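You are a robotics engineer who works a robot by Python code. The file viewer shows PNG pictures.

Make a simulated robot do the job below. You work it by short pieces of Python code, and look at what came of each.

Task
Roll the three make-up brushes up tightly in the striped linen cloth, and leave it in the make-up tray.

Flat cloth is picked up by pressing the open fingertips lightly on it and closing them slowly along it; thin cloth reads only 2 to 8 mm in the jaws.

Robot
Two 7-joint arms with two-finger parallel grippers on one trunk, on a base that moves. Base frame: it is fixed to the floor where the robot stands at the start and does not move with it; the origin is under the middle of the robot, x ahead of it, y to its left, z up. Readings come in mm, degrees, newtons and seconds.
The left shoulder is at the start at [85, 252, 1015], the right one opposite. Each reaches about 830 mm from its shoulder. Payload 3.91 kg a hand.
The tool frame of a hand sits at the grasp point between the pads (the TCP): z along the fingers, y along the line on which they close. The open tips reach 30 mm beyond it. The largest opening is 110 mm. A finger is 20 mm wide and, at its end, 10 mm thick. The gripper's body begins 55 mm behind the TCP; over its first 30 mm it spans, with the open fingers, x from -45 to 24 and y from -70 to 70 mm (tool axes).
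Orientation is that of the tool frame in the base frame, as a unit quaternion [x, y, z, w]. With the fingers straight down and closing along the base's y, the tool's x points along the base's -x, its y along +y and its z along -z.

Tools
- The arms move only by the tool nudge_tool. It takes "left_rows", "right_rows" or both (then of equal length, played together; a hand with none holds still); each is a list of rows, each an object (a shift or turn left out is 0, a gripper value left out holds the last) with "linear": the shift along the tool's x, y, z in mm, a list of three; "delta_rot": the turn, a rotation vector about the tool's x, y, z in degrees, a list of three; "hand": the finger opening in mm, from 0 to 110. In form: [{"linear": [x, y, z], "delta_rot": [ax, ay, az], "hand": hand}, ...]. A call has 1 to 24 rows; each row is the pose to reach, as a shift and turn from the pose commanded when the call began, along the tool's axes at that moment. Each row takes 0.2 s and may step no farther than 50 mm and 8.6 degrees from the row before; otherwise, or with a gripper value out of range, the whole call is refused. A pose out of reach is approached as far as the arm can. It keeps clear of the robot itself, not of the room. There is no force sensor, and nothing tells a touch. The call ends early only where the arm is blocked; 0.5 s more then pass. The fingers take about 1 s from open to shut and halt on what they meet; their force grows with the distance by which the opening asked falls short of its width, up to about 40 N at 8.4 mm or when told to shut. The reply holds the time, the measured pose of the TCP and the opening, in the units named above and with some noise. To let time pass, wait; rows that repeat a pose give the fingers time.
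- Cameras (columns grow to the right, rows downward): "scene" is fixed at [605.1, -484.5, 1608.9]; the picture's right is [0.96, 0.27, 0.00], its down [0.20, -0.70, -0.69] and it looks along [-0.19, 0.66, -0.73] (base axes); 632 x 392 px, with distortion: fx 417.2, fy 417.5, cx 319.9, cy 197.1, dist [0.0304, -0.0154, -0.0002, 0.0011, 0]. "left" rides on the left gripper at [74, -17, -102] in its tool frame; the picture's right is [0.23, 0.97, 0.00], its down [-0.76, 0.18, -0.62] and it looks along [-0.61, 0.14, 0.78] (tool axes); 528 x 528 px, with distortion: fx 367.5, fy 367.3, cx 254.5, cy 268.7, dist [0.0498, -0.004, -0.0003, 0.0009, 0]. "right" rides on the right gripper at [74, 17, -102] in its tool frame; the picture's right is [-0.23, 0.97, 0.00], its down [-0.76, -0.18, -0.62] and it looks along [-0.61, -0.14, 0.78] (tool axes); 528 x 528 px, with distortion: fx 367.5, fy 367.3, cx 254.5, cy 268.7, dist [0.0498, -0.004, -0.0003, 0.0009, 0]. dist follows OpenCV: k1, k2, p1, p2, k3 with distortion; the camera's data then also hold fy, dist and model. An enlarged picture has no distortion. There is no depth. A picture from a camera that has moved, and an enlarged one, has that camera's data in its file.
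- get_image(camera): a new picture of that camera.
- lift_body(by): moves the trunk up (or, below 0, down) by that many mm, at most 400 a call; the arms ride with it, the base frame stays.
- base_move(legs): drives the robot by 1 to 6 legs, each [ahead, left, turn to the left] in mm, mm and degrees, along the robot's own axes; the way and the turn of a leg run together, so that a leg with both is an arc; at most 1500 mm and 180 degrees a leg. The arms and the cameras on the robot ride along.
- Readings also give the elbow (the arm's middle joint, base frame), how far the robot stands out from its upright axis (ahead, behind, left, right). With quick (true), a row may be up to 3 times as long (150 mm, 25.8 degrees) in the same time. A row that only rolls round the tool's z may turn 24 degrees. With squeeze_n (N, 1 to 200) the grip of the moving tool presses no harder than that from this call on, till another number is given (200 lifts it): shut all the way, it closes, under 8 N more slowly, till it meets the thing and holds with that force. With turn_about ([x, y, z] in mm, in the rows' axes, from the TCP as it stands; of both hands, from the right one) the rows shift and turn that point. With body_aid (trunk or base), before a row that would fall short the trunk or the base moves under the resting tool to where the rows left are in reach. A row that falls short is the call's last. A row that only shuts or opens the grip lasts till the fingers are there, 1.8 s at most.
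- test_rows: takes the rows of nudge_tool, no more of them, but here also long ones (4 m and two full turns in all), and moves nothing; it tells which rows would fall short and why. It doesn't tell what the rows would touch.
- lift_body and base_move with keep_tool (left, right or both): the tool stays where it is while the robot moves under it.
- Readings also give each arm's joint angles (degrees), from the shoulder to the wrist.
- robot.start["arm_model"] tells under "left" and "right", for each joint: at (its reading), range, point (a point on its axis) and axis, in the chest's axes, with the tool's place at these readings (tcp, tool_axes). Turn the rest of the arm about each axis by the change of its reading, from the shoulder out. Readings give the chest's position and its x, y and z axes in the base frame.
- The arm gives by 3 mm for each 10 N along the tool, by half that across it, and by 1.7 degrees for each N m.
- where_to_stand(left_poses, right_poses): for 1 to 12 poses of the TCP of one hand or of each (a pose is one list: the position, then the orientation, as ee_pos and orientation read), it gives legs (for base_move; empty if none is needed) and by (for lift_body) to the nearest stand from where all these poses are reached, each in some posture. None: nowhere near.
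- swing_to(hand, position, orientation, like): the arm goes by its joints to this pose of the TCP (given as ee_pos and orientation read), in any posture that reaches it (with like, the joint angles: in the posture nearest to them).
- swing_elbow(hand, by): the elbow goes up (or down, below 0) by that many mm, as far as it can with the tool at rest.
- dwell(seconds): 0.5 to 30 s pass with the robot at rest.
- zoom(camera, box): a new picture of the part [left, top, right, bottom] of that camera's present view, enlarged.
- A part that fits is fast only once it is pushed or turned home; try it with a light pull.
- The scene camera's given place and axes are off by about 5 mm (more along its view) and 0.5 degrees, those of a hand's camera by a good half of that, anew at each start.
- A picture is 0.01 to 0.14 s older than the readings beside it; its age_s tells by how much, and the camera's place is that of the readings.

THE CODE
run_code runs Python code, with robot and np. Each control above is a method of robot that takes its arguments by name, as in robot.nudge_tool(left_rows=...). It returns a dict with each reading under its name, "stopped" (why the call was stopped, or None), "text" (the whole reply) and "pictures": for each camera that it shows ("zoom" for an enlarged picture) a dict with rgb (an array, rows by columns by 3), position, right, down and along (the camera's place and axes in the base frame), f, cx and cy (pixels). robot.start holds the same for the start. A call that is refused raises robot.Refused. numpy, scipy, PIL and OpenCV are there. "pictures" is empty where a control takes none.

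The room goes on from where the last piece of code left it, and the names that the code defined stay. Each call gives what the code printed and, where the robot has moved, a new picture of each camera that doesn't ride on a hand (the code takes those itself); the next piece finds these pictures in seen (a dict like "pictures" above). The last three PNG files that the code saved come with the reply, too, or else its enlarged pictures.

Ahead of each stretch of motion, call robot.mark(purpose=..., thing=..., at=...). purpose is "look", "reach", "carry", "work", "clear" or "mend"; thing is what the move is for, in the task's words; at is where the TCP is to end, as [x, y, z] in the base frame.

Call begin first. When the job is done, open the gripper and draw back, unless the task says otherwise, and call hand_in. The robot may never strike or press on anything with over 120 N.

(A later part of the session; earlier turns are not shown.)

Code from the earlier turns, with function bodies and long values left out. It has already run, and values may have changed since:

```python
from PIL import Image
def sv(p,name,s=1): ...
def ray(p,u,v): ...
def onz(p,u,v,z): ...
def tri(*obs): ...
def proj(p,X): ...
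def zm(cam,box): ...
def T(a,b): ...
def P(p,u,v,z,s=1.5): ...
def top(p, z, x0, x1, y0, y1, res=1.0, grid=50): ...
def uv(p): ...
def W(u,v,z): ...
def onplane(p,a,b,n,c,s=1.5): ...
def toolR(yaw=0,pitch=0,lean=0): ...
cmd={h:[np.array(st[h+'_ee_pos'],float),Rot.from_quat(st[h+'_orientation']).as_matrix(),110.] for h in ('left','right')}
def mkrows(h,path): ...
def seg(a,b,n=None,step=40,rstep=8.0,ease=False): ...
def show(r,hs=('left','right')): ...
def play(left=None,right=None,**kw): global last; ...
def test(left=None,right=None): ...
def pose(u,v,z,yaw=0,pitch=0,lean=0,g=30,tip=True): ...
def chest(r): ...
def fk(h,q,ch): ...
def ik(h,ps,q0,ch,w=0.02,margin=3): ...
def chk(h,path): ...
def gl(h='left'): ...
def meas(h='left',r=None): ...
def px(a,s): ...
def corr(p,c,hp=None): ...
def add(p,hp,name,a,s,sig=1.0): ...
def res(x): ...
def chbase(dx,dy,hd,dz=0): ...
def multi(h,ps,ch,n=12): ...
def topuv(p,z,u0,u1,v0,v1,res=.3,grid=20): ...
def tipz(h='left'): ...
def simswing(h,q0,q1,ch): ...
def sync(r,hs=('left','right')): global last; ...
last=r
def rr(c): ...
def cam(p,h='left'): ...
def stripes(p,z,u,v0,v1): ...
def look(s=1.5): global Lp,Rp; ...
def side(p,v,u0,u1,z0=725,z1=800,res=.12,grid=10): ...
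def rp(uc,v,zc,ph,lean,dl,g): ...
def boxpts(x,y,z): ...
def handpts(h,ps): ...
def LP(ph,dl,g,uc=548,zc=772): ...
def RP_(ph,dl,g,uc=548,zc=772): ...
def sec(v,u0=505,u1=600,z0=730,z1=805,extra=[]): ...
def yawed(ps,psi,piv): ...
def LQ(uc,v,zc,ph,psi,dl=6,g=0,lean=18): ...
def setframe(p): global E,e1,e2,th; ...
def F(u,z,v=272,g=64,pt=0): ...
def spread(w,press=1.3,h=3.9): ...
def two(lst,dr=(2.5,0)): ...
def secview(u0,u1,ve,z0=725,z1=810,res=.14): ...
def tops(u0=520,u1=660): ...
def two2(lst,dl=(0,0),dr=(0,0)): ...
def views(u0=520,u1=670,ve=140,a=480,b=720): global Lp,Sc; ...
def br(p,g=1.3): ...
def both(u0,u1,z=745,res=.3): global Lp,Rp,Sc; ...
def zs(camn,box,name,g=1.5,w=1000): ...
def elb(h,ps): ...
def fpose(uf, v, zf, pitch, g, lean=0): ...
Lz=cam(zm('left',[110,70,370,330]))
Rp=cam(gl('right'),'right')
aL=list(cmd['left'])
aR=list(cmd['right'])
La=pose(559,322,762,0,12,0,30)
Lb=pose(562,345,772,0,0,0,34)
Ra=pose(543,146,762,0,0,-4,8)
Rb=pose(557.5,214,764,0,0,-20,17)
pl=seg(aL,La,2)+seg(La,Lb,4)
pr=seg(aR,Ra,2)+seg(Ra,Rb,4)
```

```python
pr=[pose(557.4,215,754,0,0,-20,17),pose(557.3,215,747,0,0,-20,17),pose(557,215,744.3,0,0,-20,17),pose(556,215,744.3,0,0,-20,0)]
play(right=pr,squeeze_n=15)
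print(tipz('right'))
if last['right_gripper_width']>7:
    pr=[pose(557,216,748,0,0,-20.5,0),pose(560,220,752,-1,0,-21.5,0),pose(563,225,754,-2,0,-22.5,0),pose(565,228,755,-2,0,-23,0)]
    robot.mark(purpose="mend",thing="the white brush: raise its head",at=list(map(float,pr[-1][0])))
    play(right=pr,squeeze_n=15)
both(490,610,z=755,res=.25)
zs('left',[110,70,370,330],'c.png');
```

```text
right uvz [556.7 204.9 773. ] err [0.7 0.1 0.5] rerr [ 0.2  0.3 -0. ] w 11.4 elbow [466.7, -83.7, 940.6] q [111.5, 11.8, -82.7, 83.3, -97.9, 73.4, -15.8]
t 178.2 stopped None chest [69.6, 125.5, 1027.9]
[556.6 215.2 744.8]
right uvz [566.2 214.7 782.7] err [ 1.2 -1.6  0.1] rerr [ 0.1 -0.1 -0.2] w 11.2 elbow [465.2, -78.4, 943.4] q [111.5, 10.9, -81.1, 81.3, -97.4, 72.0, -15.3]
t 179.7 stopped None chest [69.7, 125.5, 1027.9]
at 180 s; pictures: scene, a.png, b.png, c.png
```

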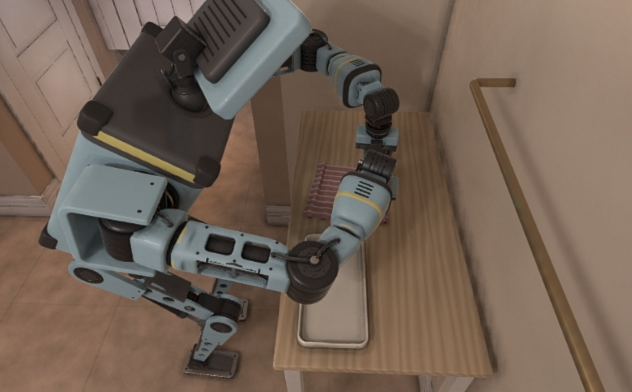

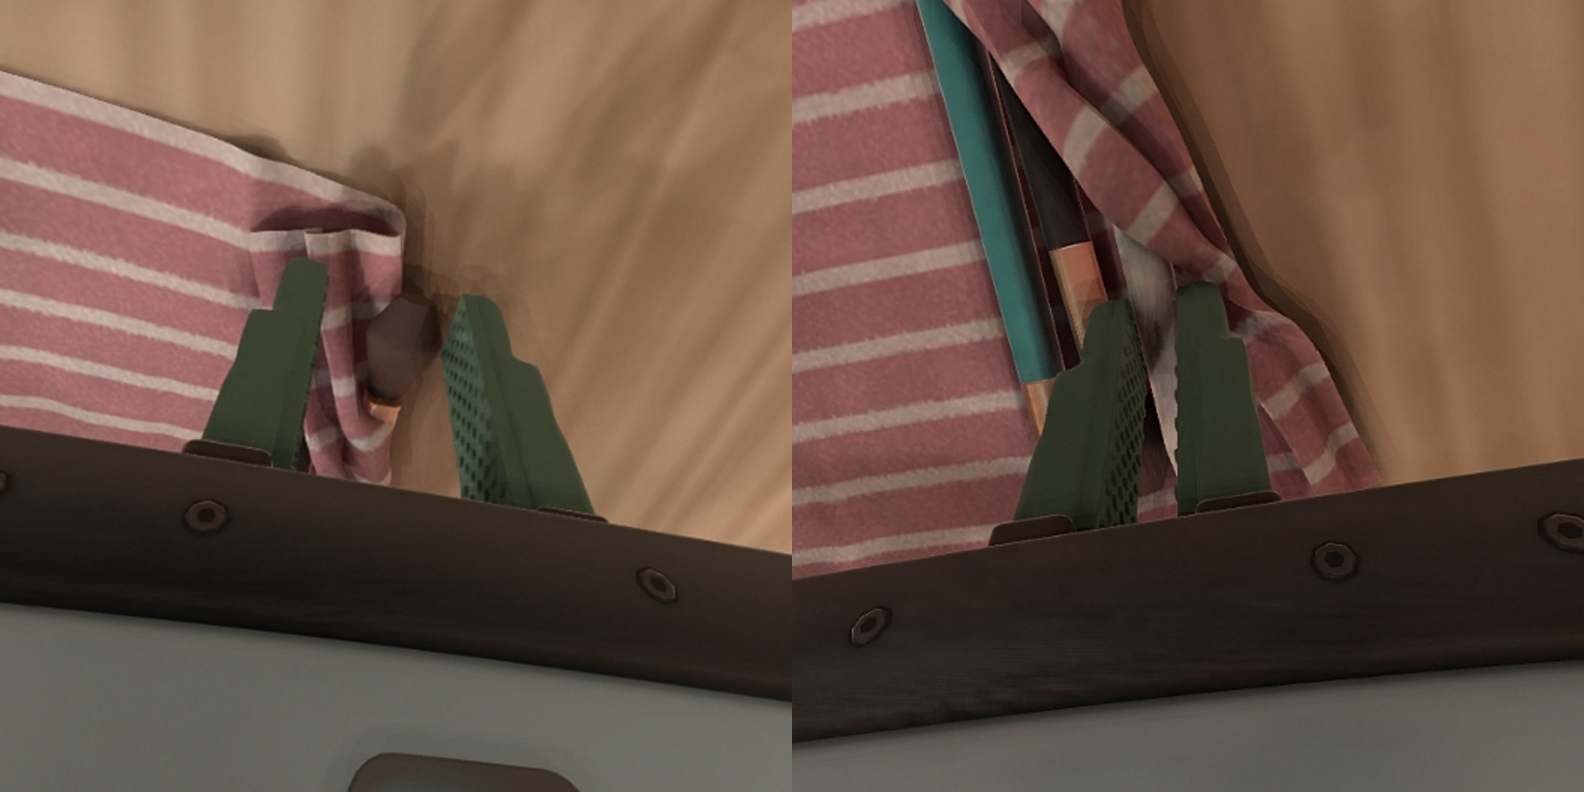

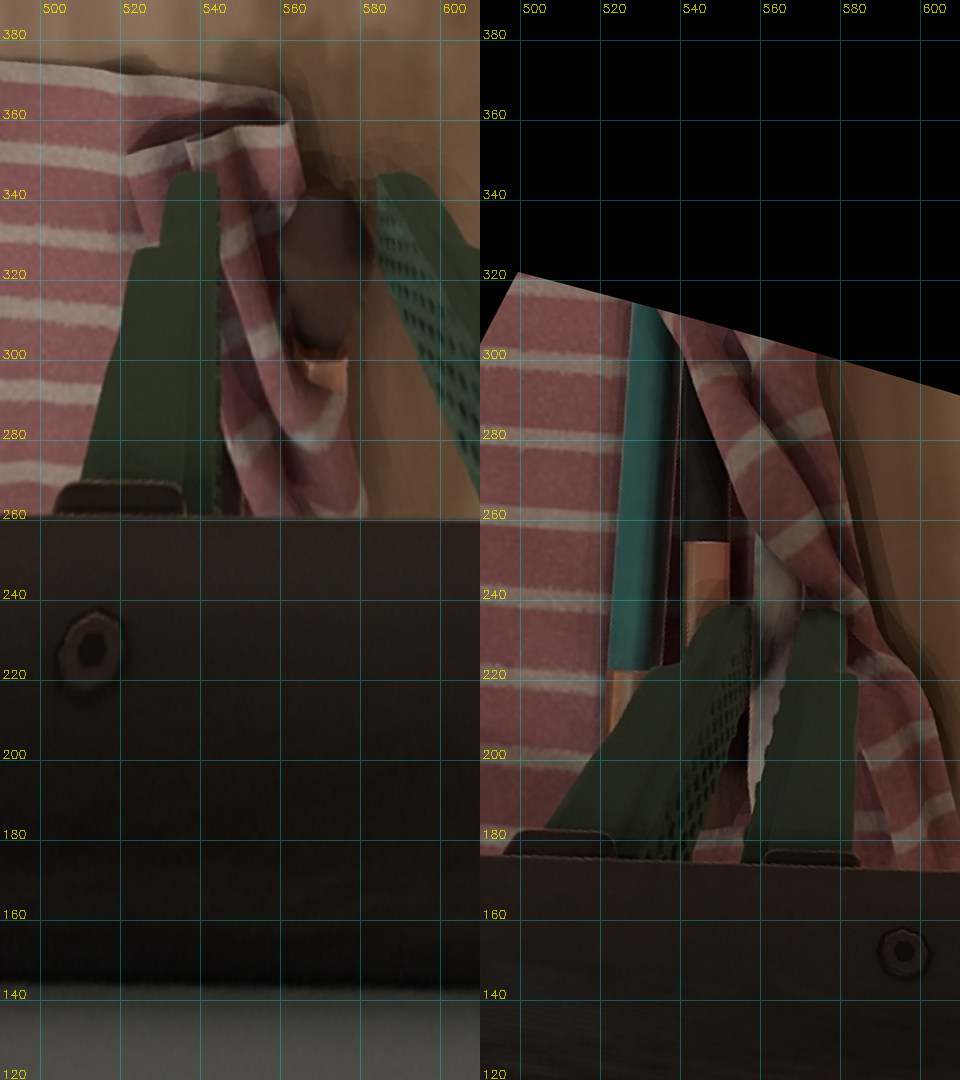

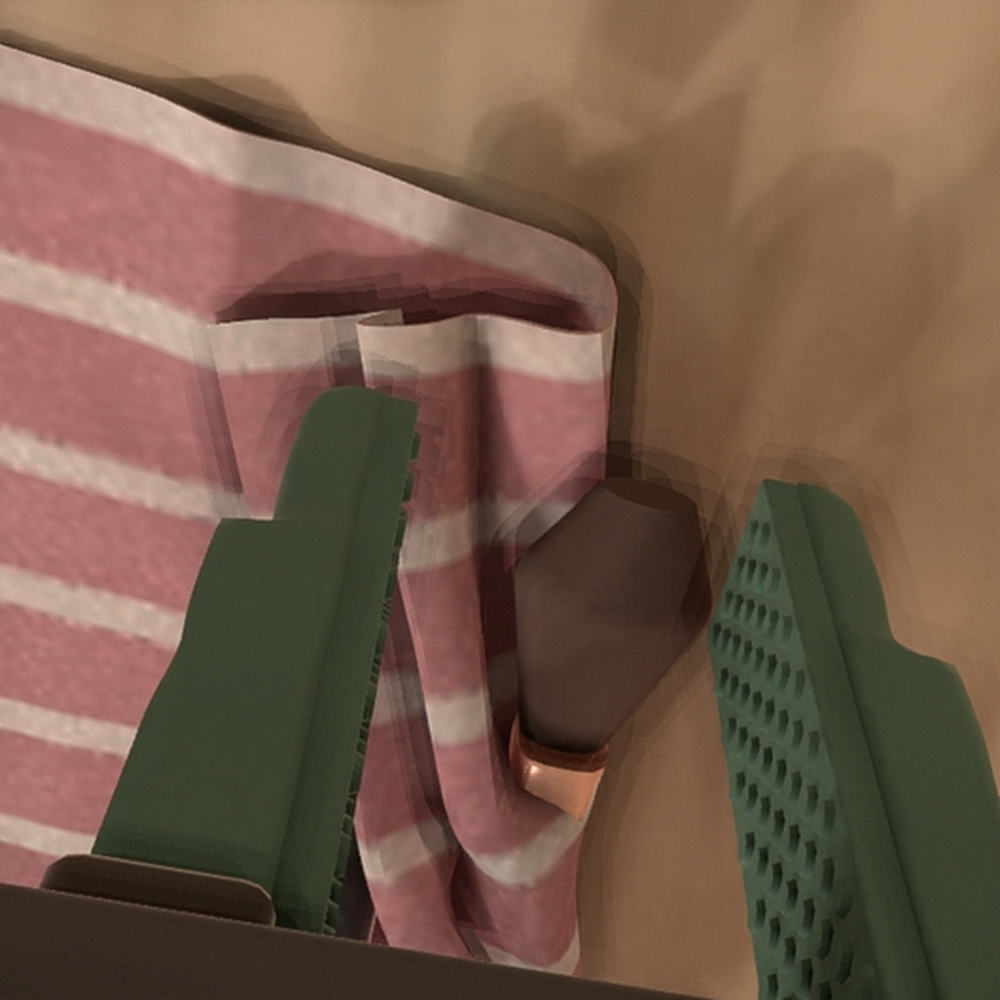

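```python
robot.mark(purpose="mend",thing="the white brush: grip its head",at=list(map(float,pose(571,331,757)[0])))
play(left=[pose(569,336,774,g=30),pose(572,330,769,g=28),pose(572,329,762,g=28),pose(572,329,757.5,g=28)],squeeze_n=15)
print(tipz('left'))
Lz=cam(zm('left',[110,70,370,330])); Image.fromarray(br(Lz,1.5)).resize((1000,1000),Image.LANCZOS).save('c.png')
```

```text
left uvz [571.7 331.3 787.6] err [-0.3  2.3  0.1] rerr [-0.1  0.1 -0.2] w 28.0 elbow [278.9, 602.2, 996.6] q [121.5, 35.0, -91.6, 91.5, 87.1, -86.6, -38.0]
t 181.1 stopped None chest [69.7, 125.5, 1027.9]
[571.7 331.3 757.6]
at 181 s; pictures: scene, c.png
```

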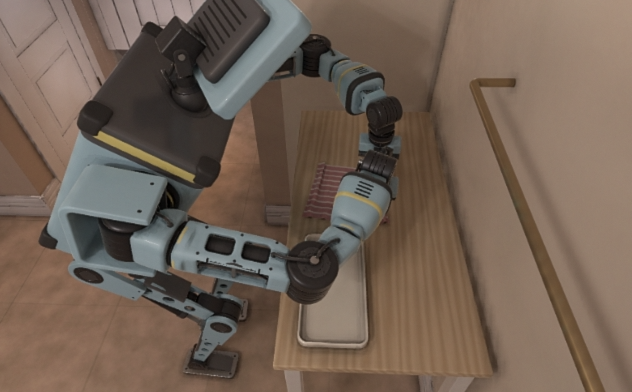

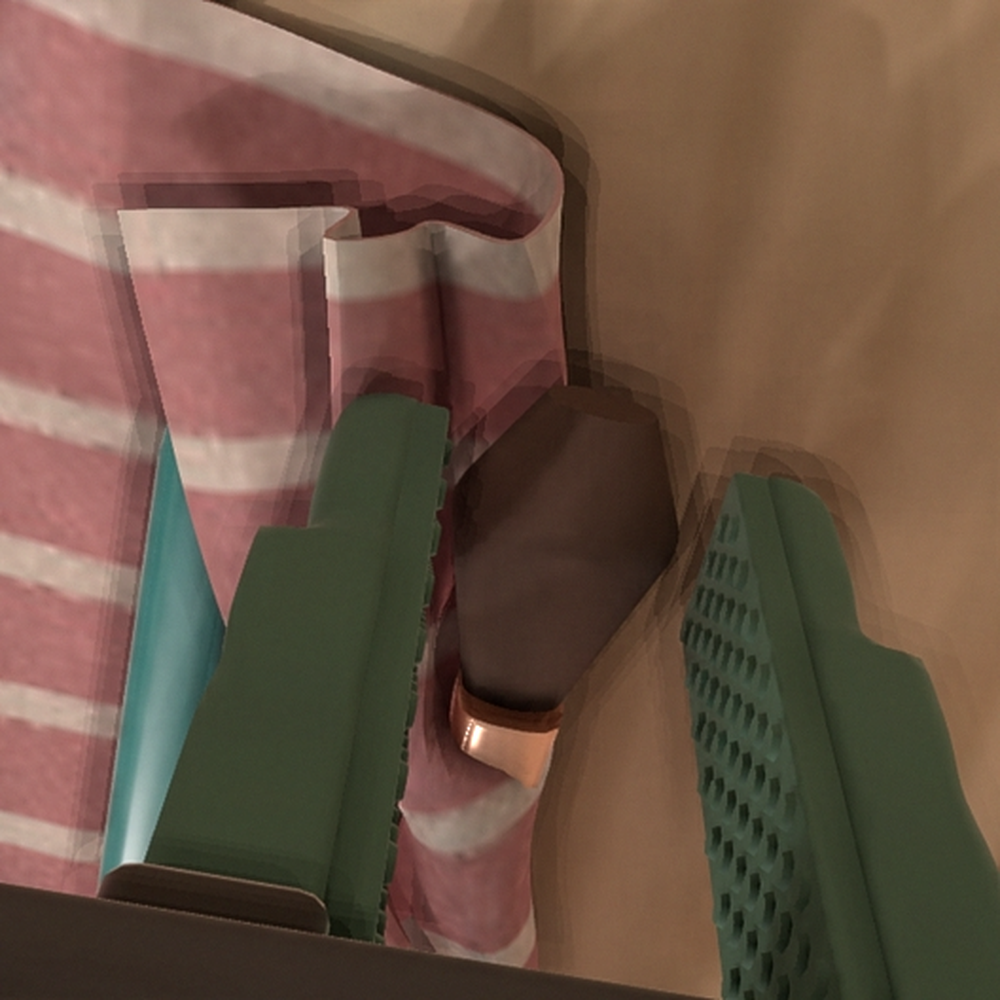

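```python
play(left=[pose(572,329,756,g=27),pose(571.5,329,756,g=0)],squeeze_n=20)
Lz=cam(zm('left',[110,70,370,330])); Image.fromarray(br(Lz,1.5)).resize((1000,1000),Image.LANCZOS).save('c.png')
print(tipz('left'))
```

```text
left uvz [570.2 330.  786.4] err [-1.3  1.   0.4] rerr [-0.1  0.1 -0.2] w 21.5 elbow [276.5, 599.3, 999.5] q [121.3, 35.0, -91.6, 91.5, 87.0, -86.5, -38.0]
t 182.1 stopped None chest [69.7, 125.6, 1027.9]
[570.2 330.  756.4]
at 182 s; pictures: scene, c.png
```

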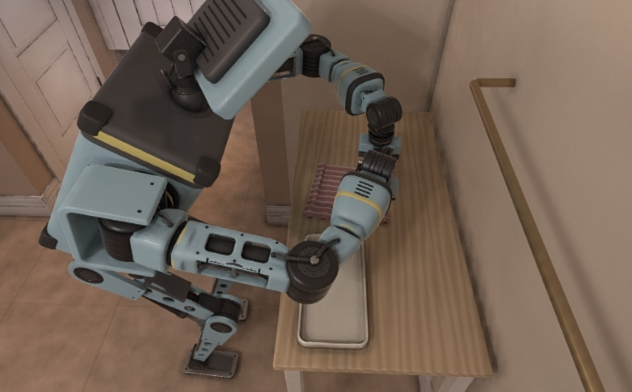

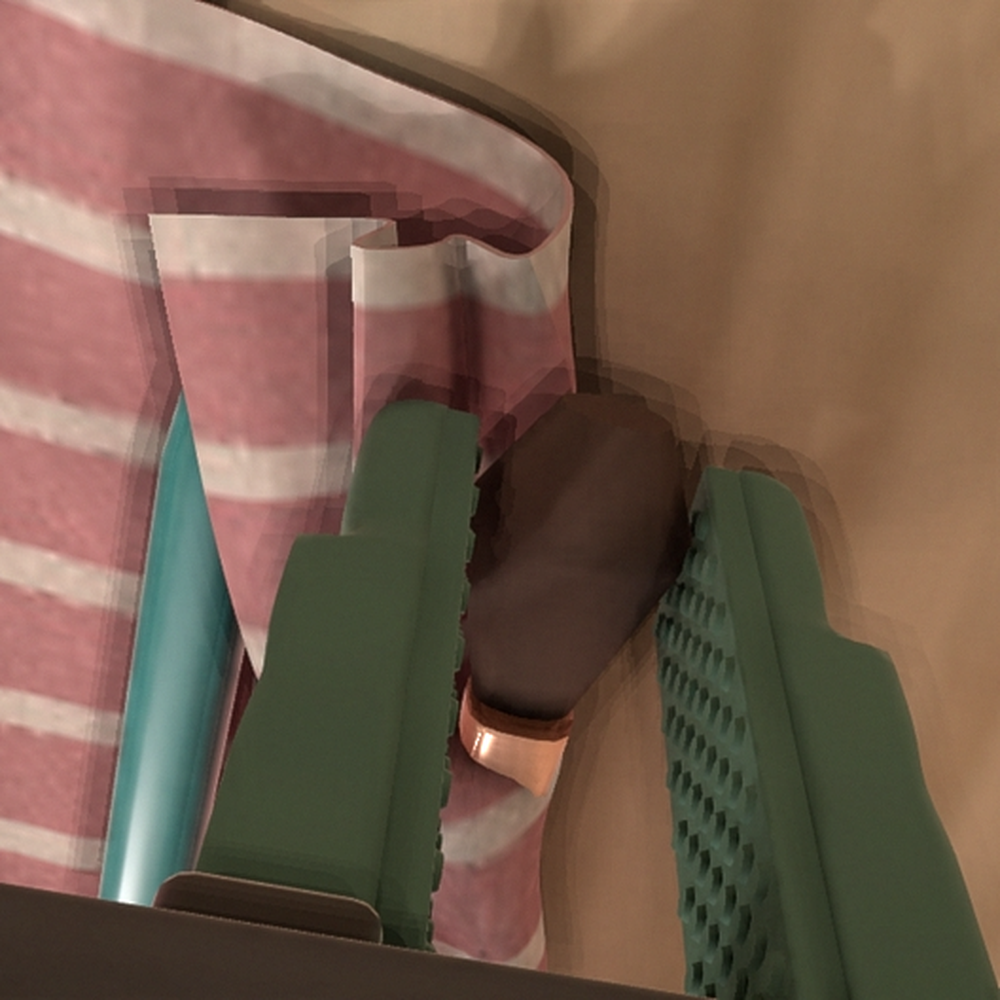

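```python
pr=[pose(565,228,755,-2,0,-23,20),pose(565,222,768,-2,0,-20,20),pose(568,200,774,-1,0,-13,14),pose(573,176,768,0,0,-6,6),pose(576,168,756,0,0,0,0),pose(576,168,748,0,0,0,0)]
robot.mark(purpose="mend",thing="the cloth: pin it",at=list(map(float,pose(576,168,740)[0])))
play(right=pr,squeeze_n=20)
print(tipz('right'),last['left_gripper_width'])
both(490,630,z=745,res=.25)
```

```text
right uvz [575.4 168.1 778.1] err [-0.6  0.1  0.1] rerr [ 0.2 -0.1 -0.1] w 0.0 elbow [468.3, -52.5, 980.0] q [118.1, 6.2, -88.4, 74.3, -96.7, 88.8, -17.5]
t 183.9 stopped None chest [69.8, 125.4, 1027.8]
[575.4 168.2 748.1] 21.5
at 184 s; pictures: scene, a.png, b.png
```

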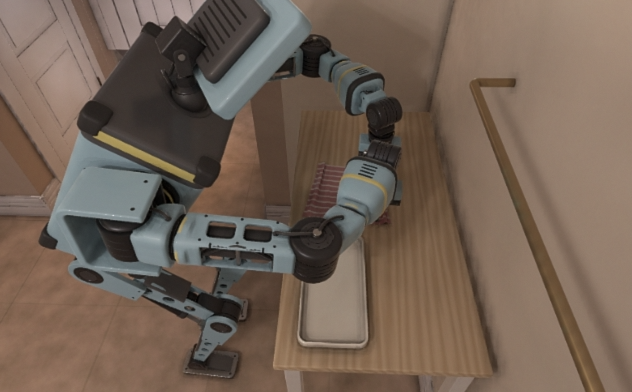

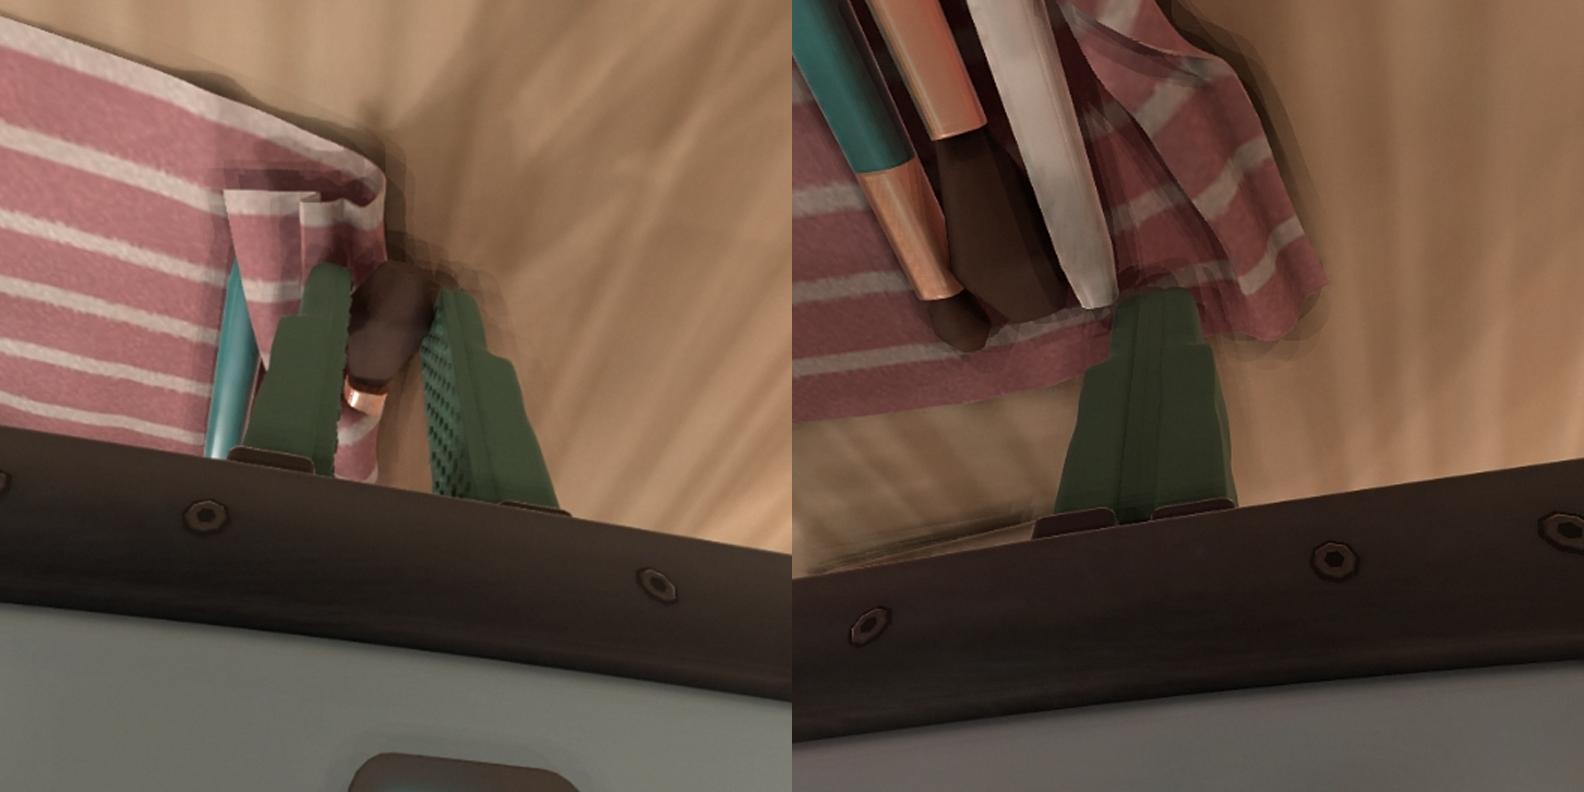

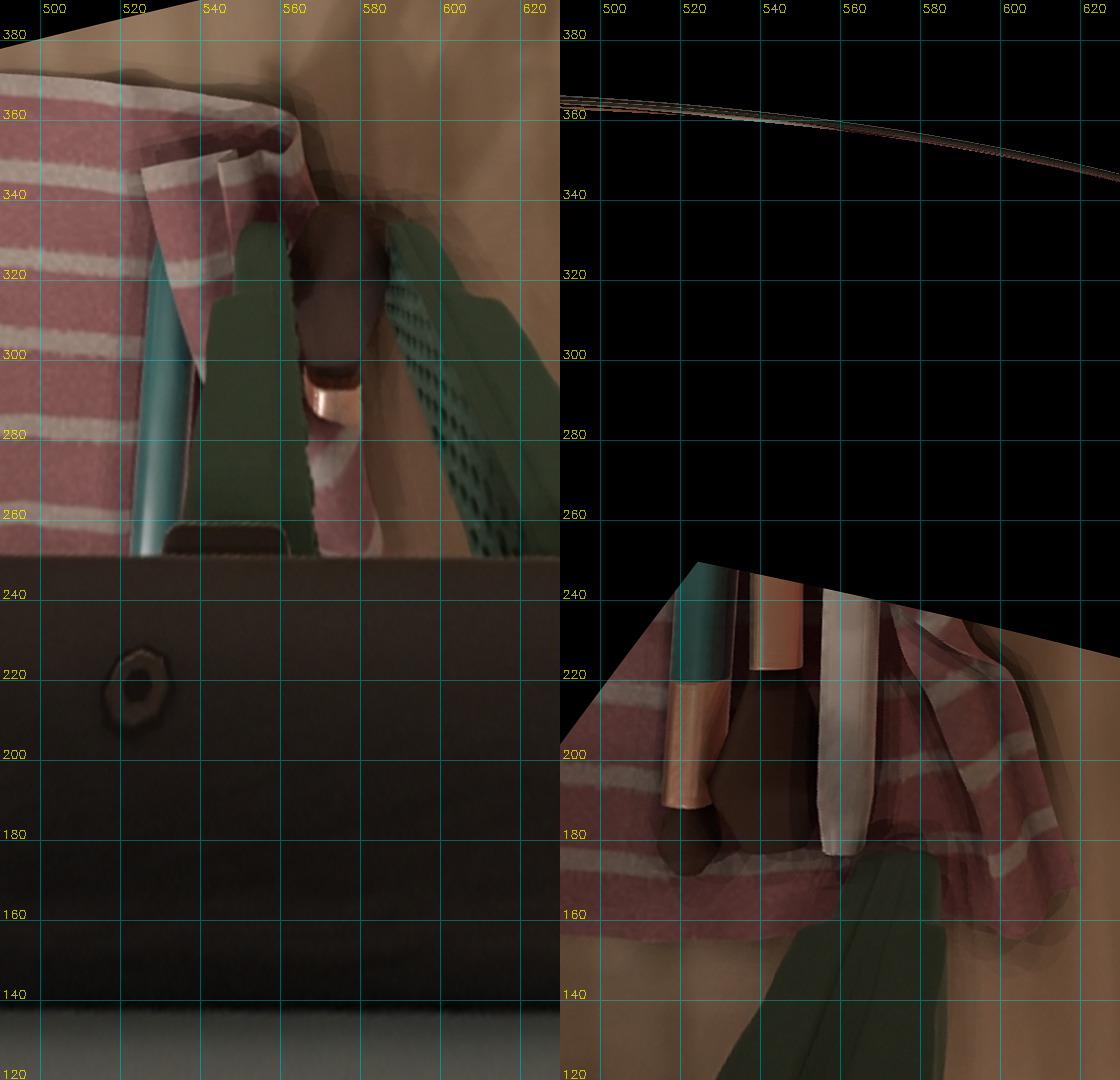

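```python
Rpin=pose(577,169,739.3,g=0)
pl=[pose(571.5,329,757,g=0),pose(571.5,329,760,g=0)]+[pose(571.5+.05*d,329+d,760.5,g=0) for d in (3,9,17,26,35)]
robot.mark(purpose="mend",thing="the white brush: draw it out of the flap",at=list(map(float,pose(578,455,760)[0])))
play(left=pl,right=[pose(576.5,168.5,742,g=0)]+[Rpin]*6,squeeze_n=20)
print(tipz('left'),tipz('right'))
both(490,630,z=750,res=.25)
zs('left',[110,90,370,350],'c.png');
```

```text
left uvz [571.5 364.8 790.1] err [-1.7  0.8 -0.4] rerr [-0.2  0.1 -0.3] w 21.5 elbow [261.3, 618.5, 1000.1] q [122.3, 39.0, -92.2, 91.5, 88.1, -86.2, -42.1]
right uvz [576.4 171.3 770. ] err [-0.6  2.3  0.7] rerr [ 0.6 -0.2  0.1] w 0.0 elbow [464.1, -47.6, 973.1] q [117.5, 5.9, -88.7, 73.6, -97.2, 87.9, -17.8]
t 185.8 stopped None chest [69.6, 125.5, 1027.4]
[571.5 364.7 760.1] [576.5 171.6 740. ]
at 186 s; pictures: scene, a.png, b.png, c.png
```

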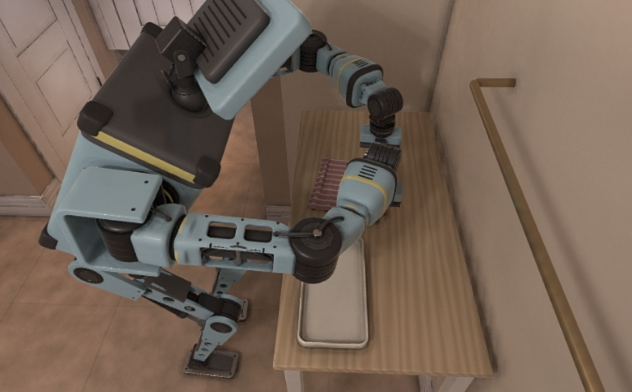

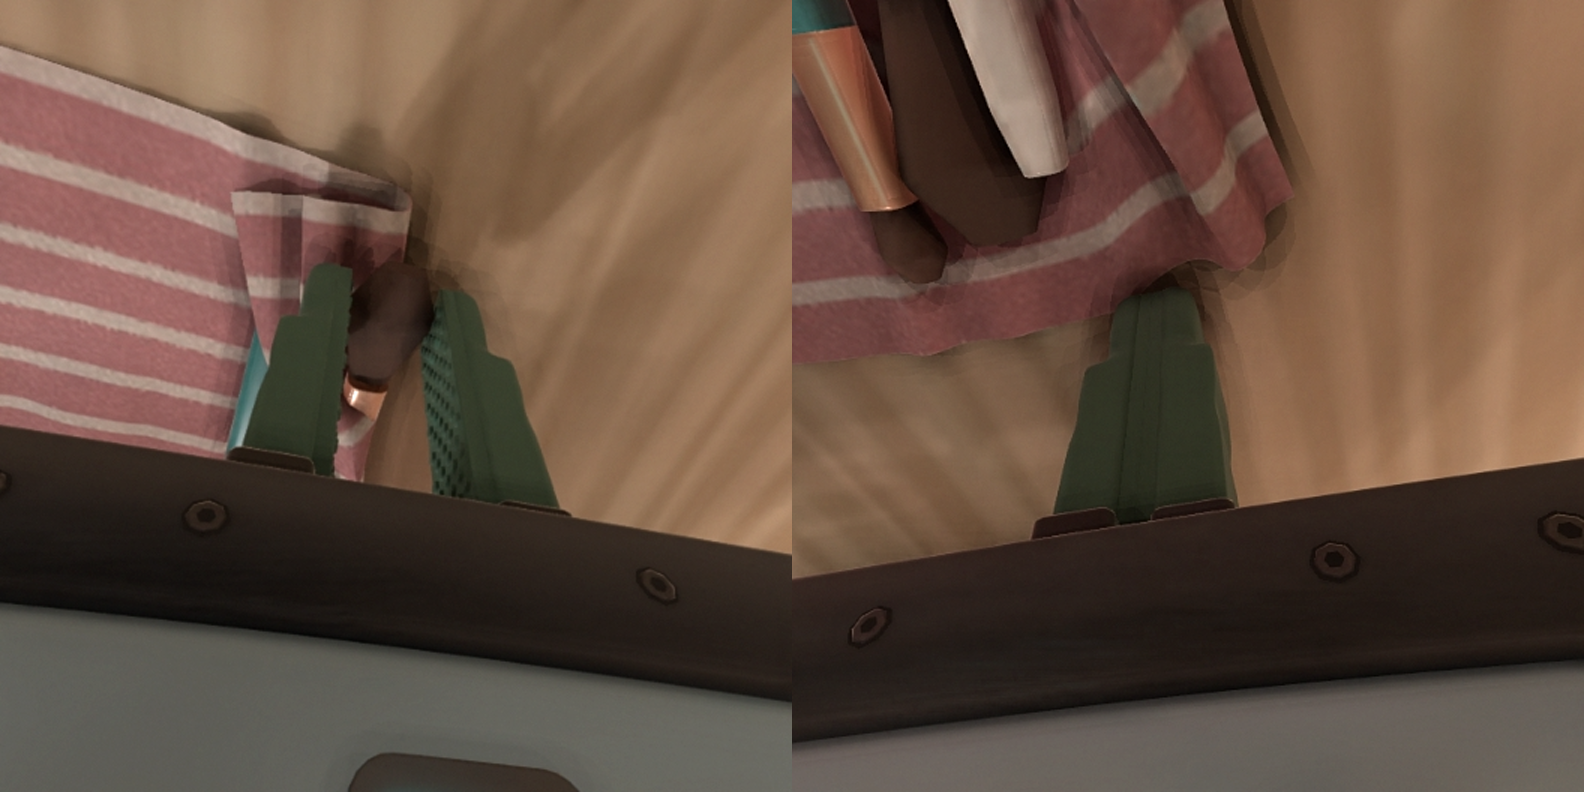

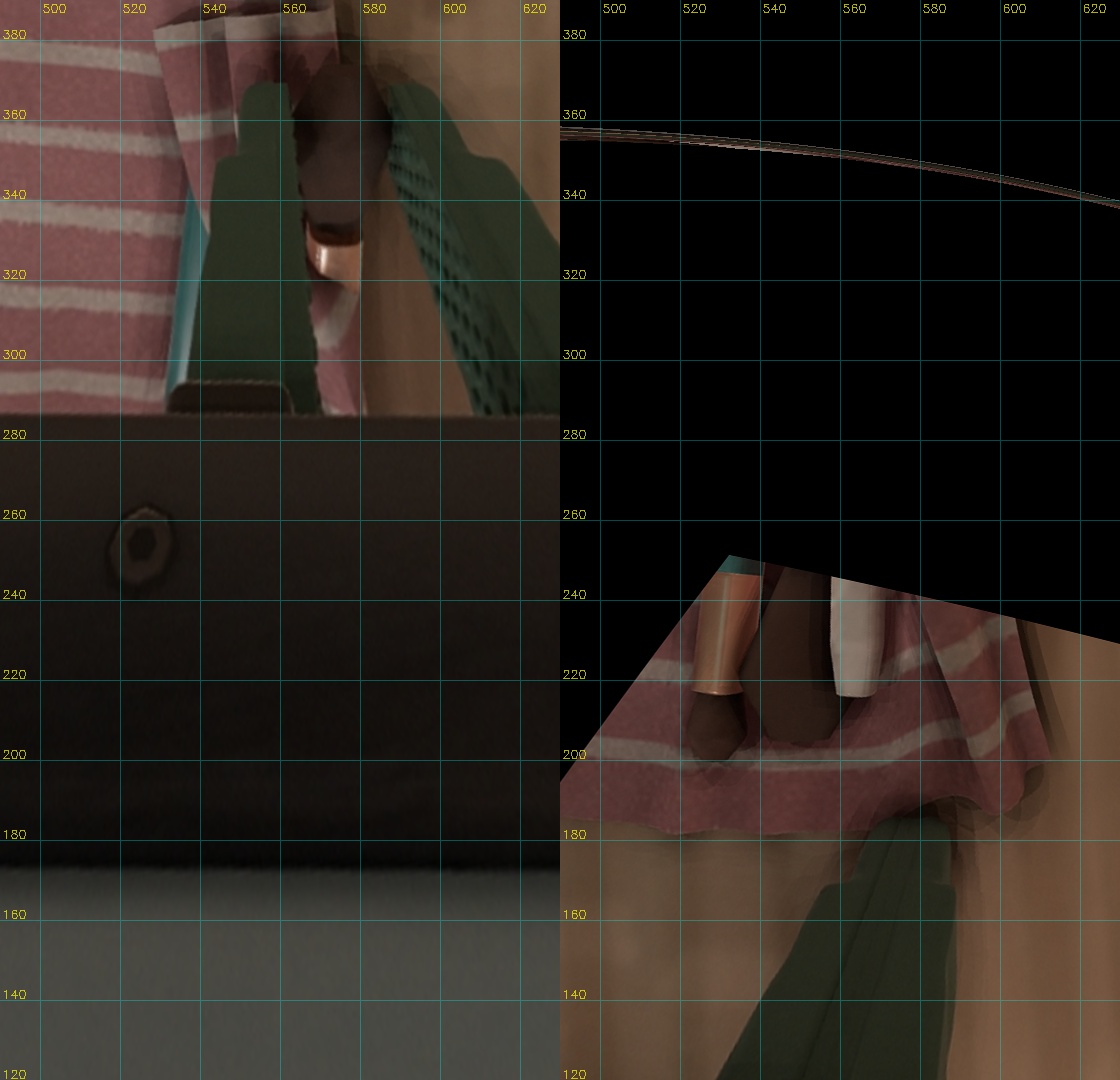

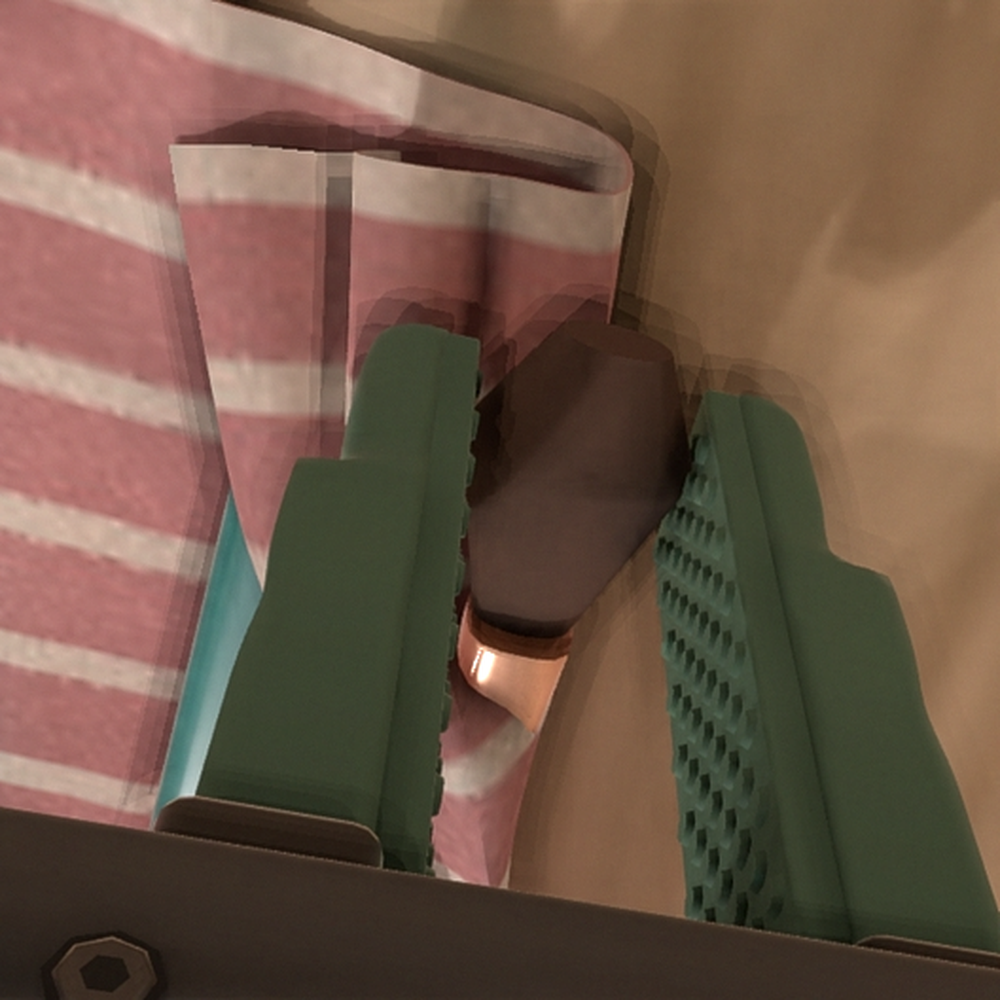

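```python
robot.mark(purpose="mend",thing="the cloth: pinch the flap to hold it",at=list(map(float,pose(592,206,740)[0])))
play(right=[pose(578,170,748,g=8),pose(583,182,764,g=20),pose(590,200,770,g=28),pose(592,206,767,g=28)],squeeze_n=30)
print(tipz('right'))
Rp=cam(gl('right'),'right'); Image.fromarray(br(Rp,1.6)).resize((1000,1000),Image.LANCZOS).save('b.png')
Image.fromarray(topuv(Rp,746,520,640,170,290,.12,10)).save('a.png')
```

```text
right uvz [593.2 206.1 795.8] err [ 1.2  0.1 -1.2] rerr [ 0.1 -0.1 -0. ] w 27.9 elbow [451.7, -1.5, 988.9] q [120.1, -2.3, -87.4, 61.3, -95.6, 90.0, -22.2]
t 187.1 stopped None chest [69.8, 125.5, 1027.4]
[593.2 206.2 765.8]
at 187 s; pictures: scene, b.png, a.png
```

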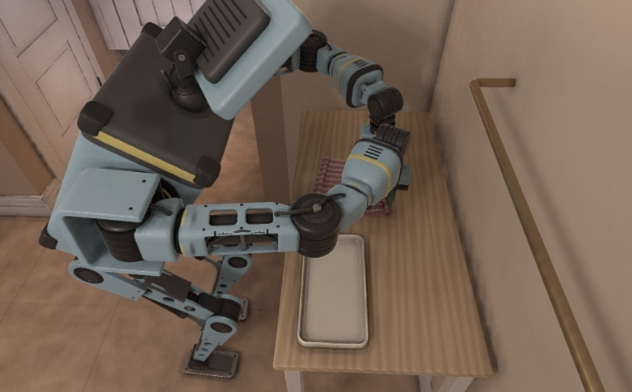

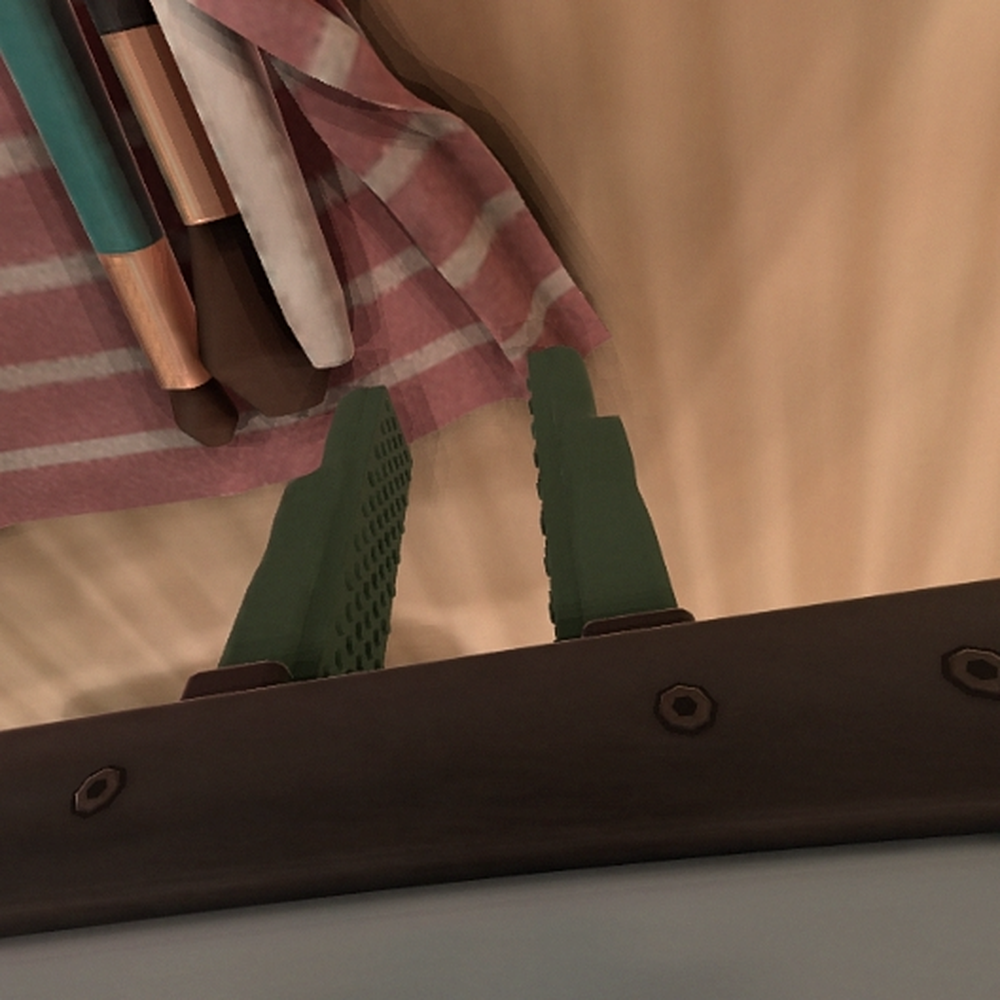

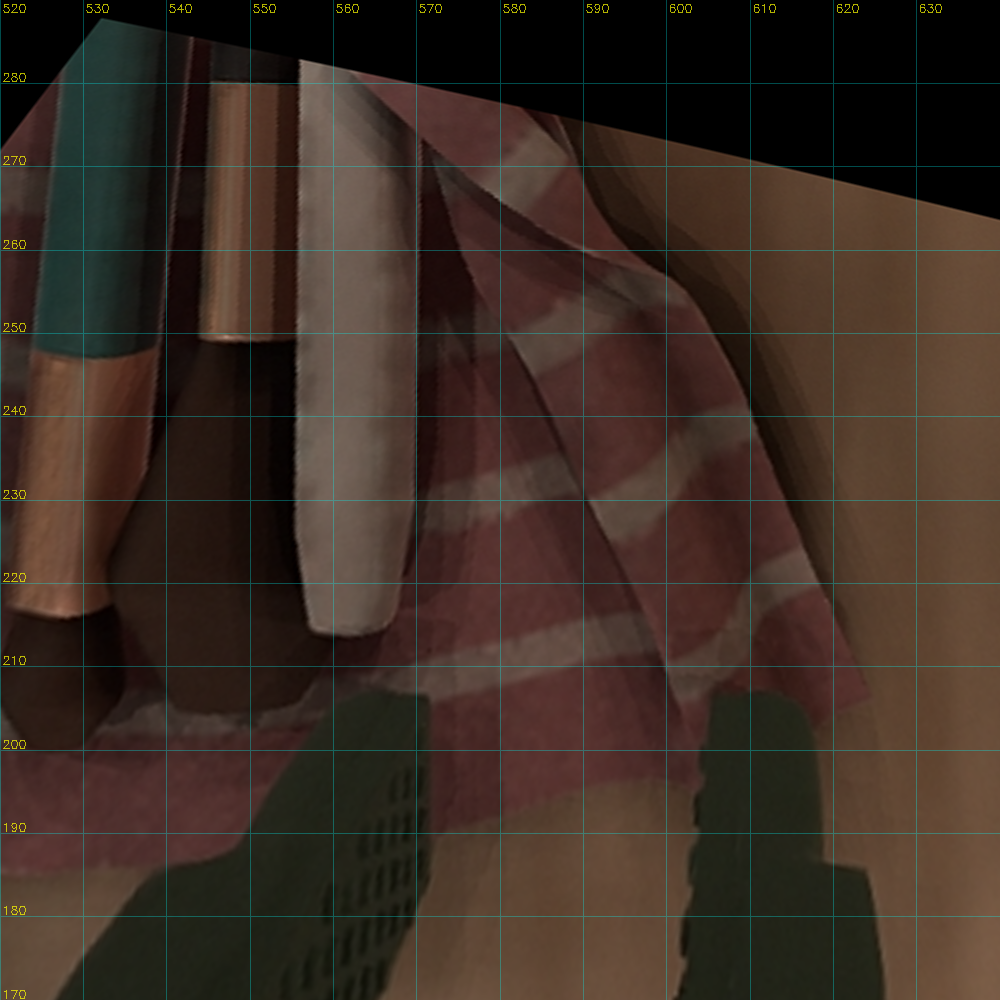

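```python
play(right=[pose(597,216,757,g=26),pose(598,220,746,g=26),pose(598,220,741.5,g=24),pose(598,220,741.5,g=0)],squeeze_n=40)
print(tipz('right'))
if last['right_gripper_width']>1:
    robot.mark(purpose="mend",thing="the white brush: draw it out of the flap",at=list(map(float,pose(578,420,760)[0])))
    pr=[pose(597,220,744,g=0),pose(593,218,748,g=0),pose(588,214,750,g=0),pose(585,210,750,g=0),pose(583,206,750,g=0),pose(582,203,750,g=0)]
    play(left=[pose(573.2,364,760.5,g=0)]*6,right=pr,squeeze_n=40)
both(510,640,z=750,res=.25)
zs('left',[110,90,370,350],'c.png');
```

```text
right uvz [597.2 220.5 771.2] err [-0.8  0.5 -0.3] rerr [-0.  -0.2 -0. ] w 1.5 elbow [443.4, 19.3, 975.2] q [118.1, -6.1, -88.7, 54.8, -96.8, 87.7, -24.6]
t 188.8 stopped None chest [69.7, 125.6, 1027.4]
[597.3 220.5 741.2]
left uvz [571.  364.4 789.3] err [-2.2  0.4 -1.2] rerr [-0.1  0.1 -0.3] w 21.2 elbow [262.1, 619.3, 1002.7] q [122.3, 39.0, -92.3, 91.5, 88.0, -86.2, -42.1]
right uvz [581.8 203.4 780. ] err [-0.2  0.4  0. ] rerr [ 0.2 -0.  -0. ] w 1.5 elbow [457.3, -8.0, 979.6] q [118.5, -0.8, -88.3, 65.1, -96.5, 88.7, -19.7]
t 190.7 stopped None chest [69.8, 125.6, 1027.4]
at 191 s; pictures: scene, a.png, b.png, c.png
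```

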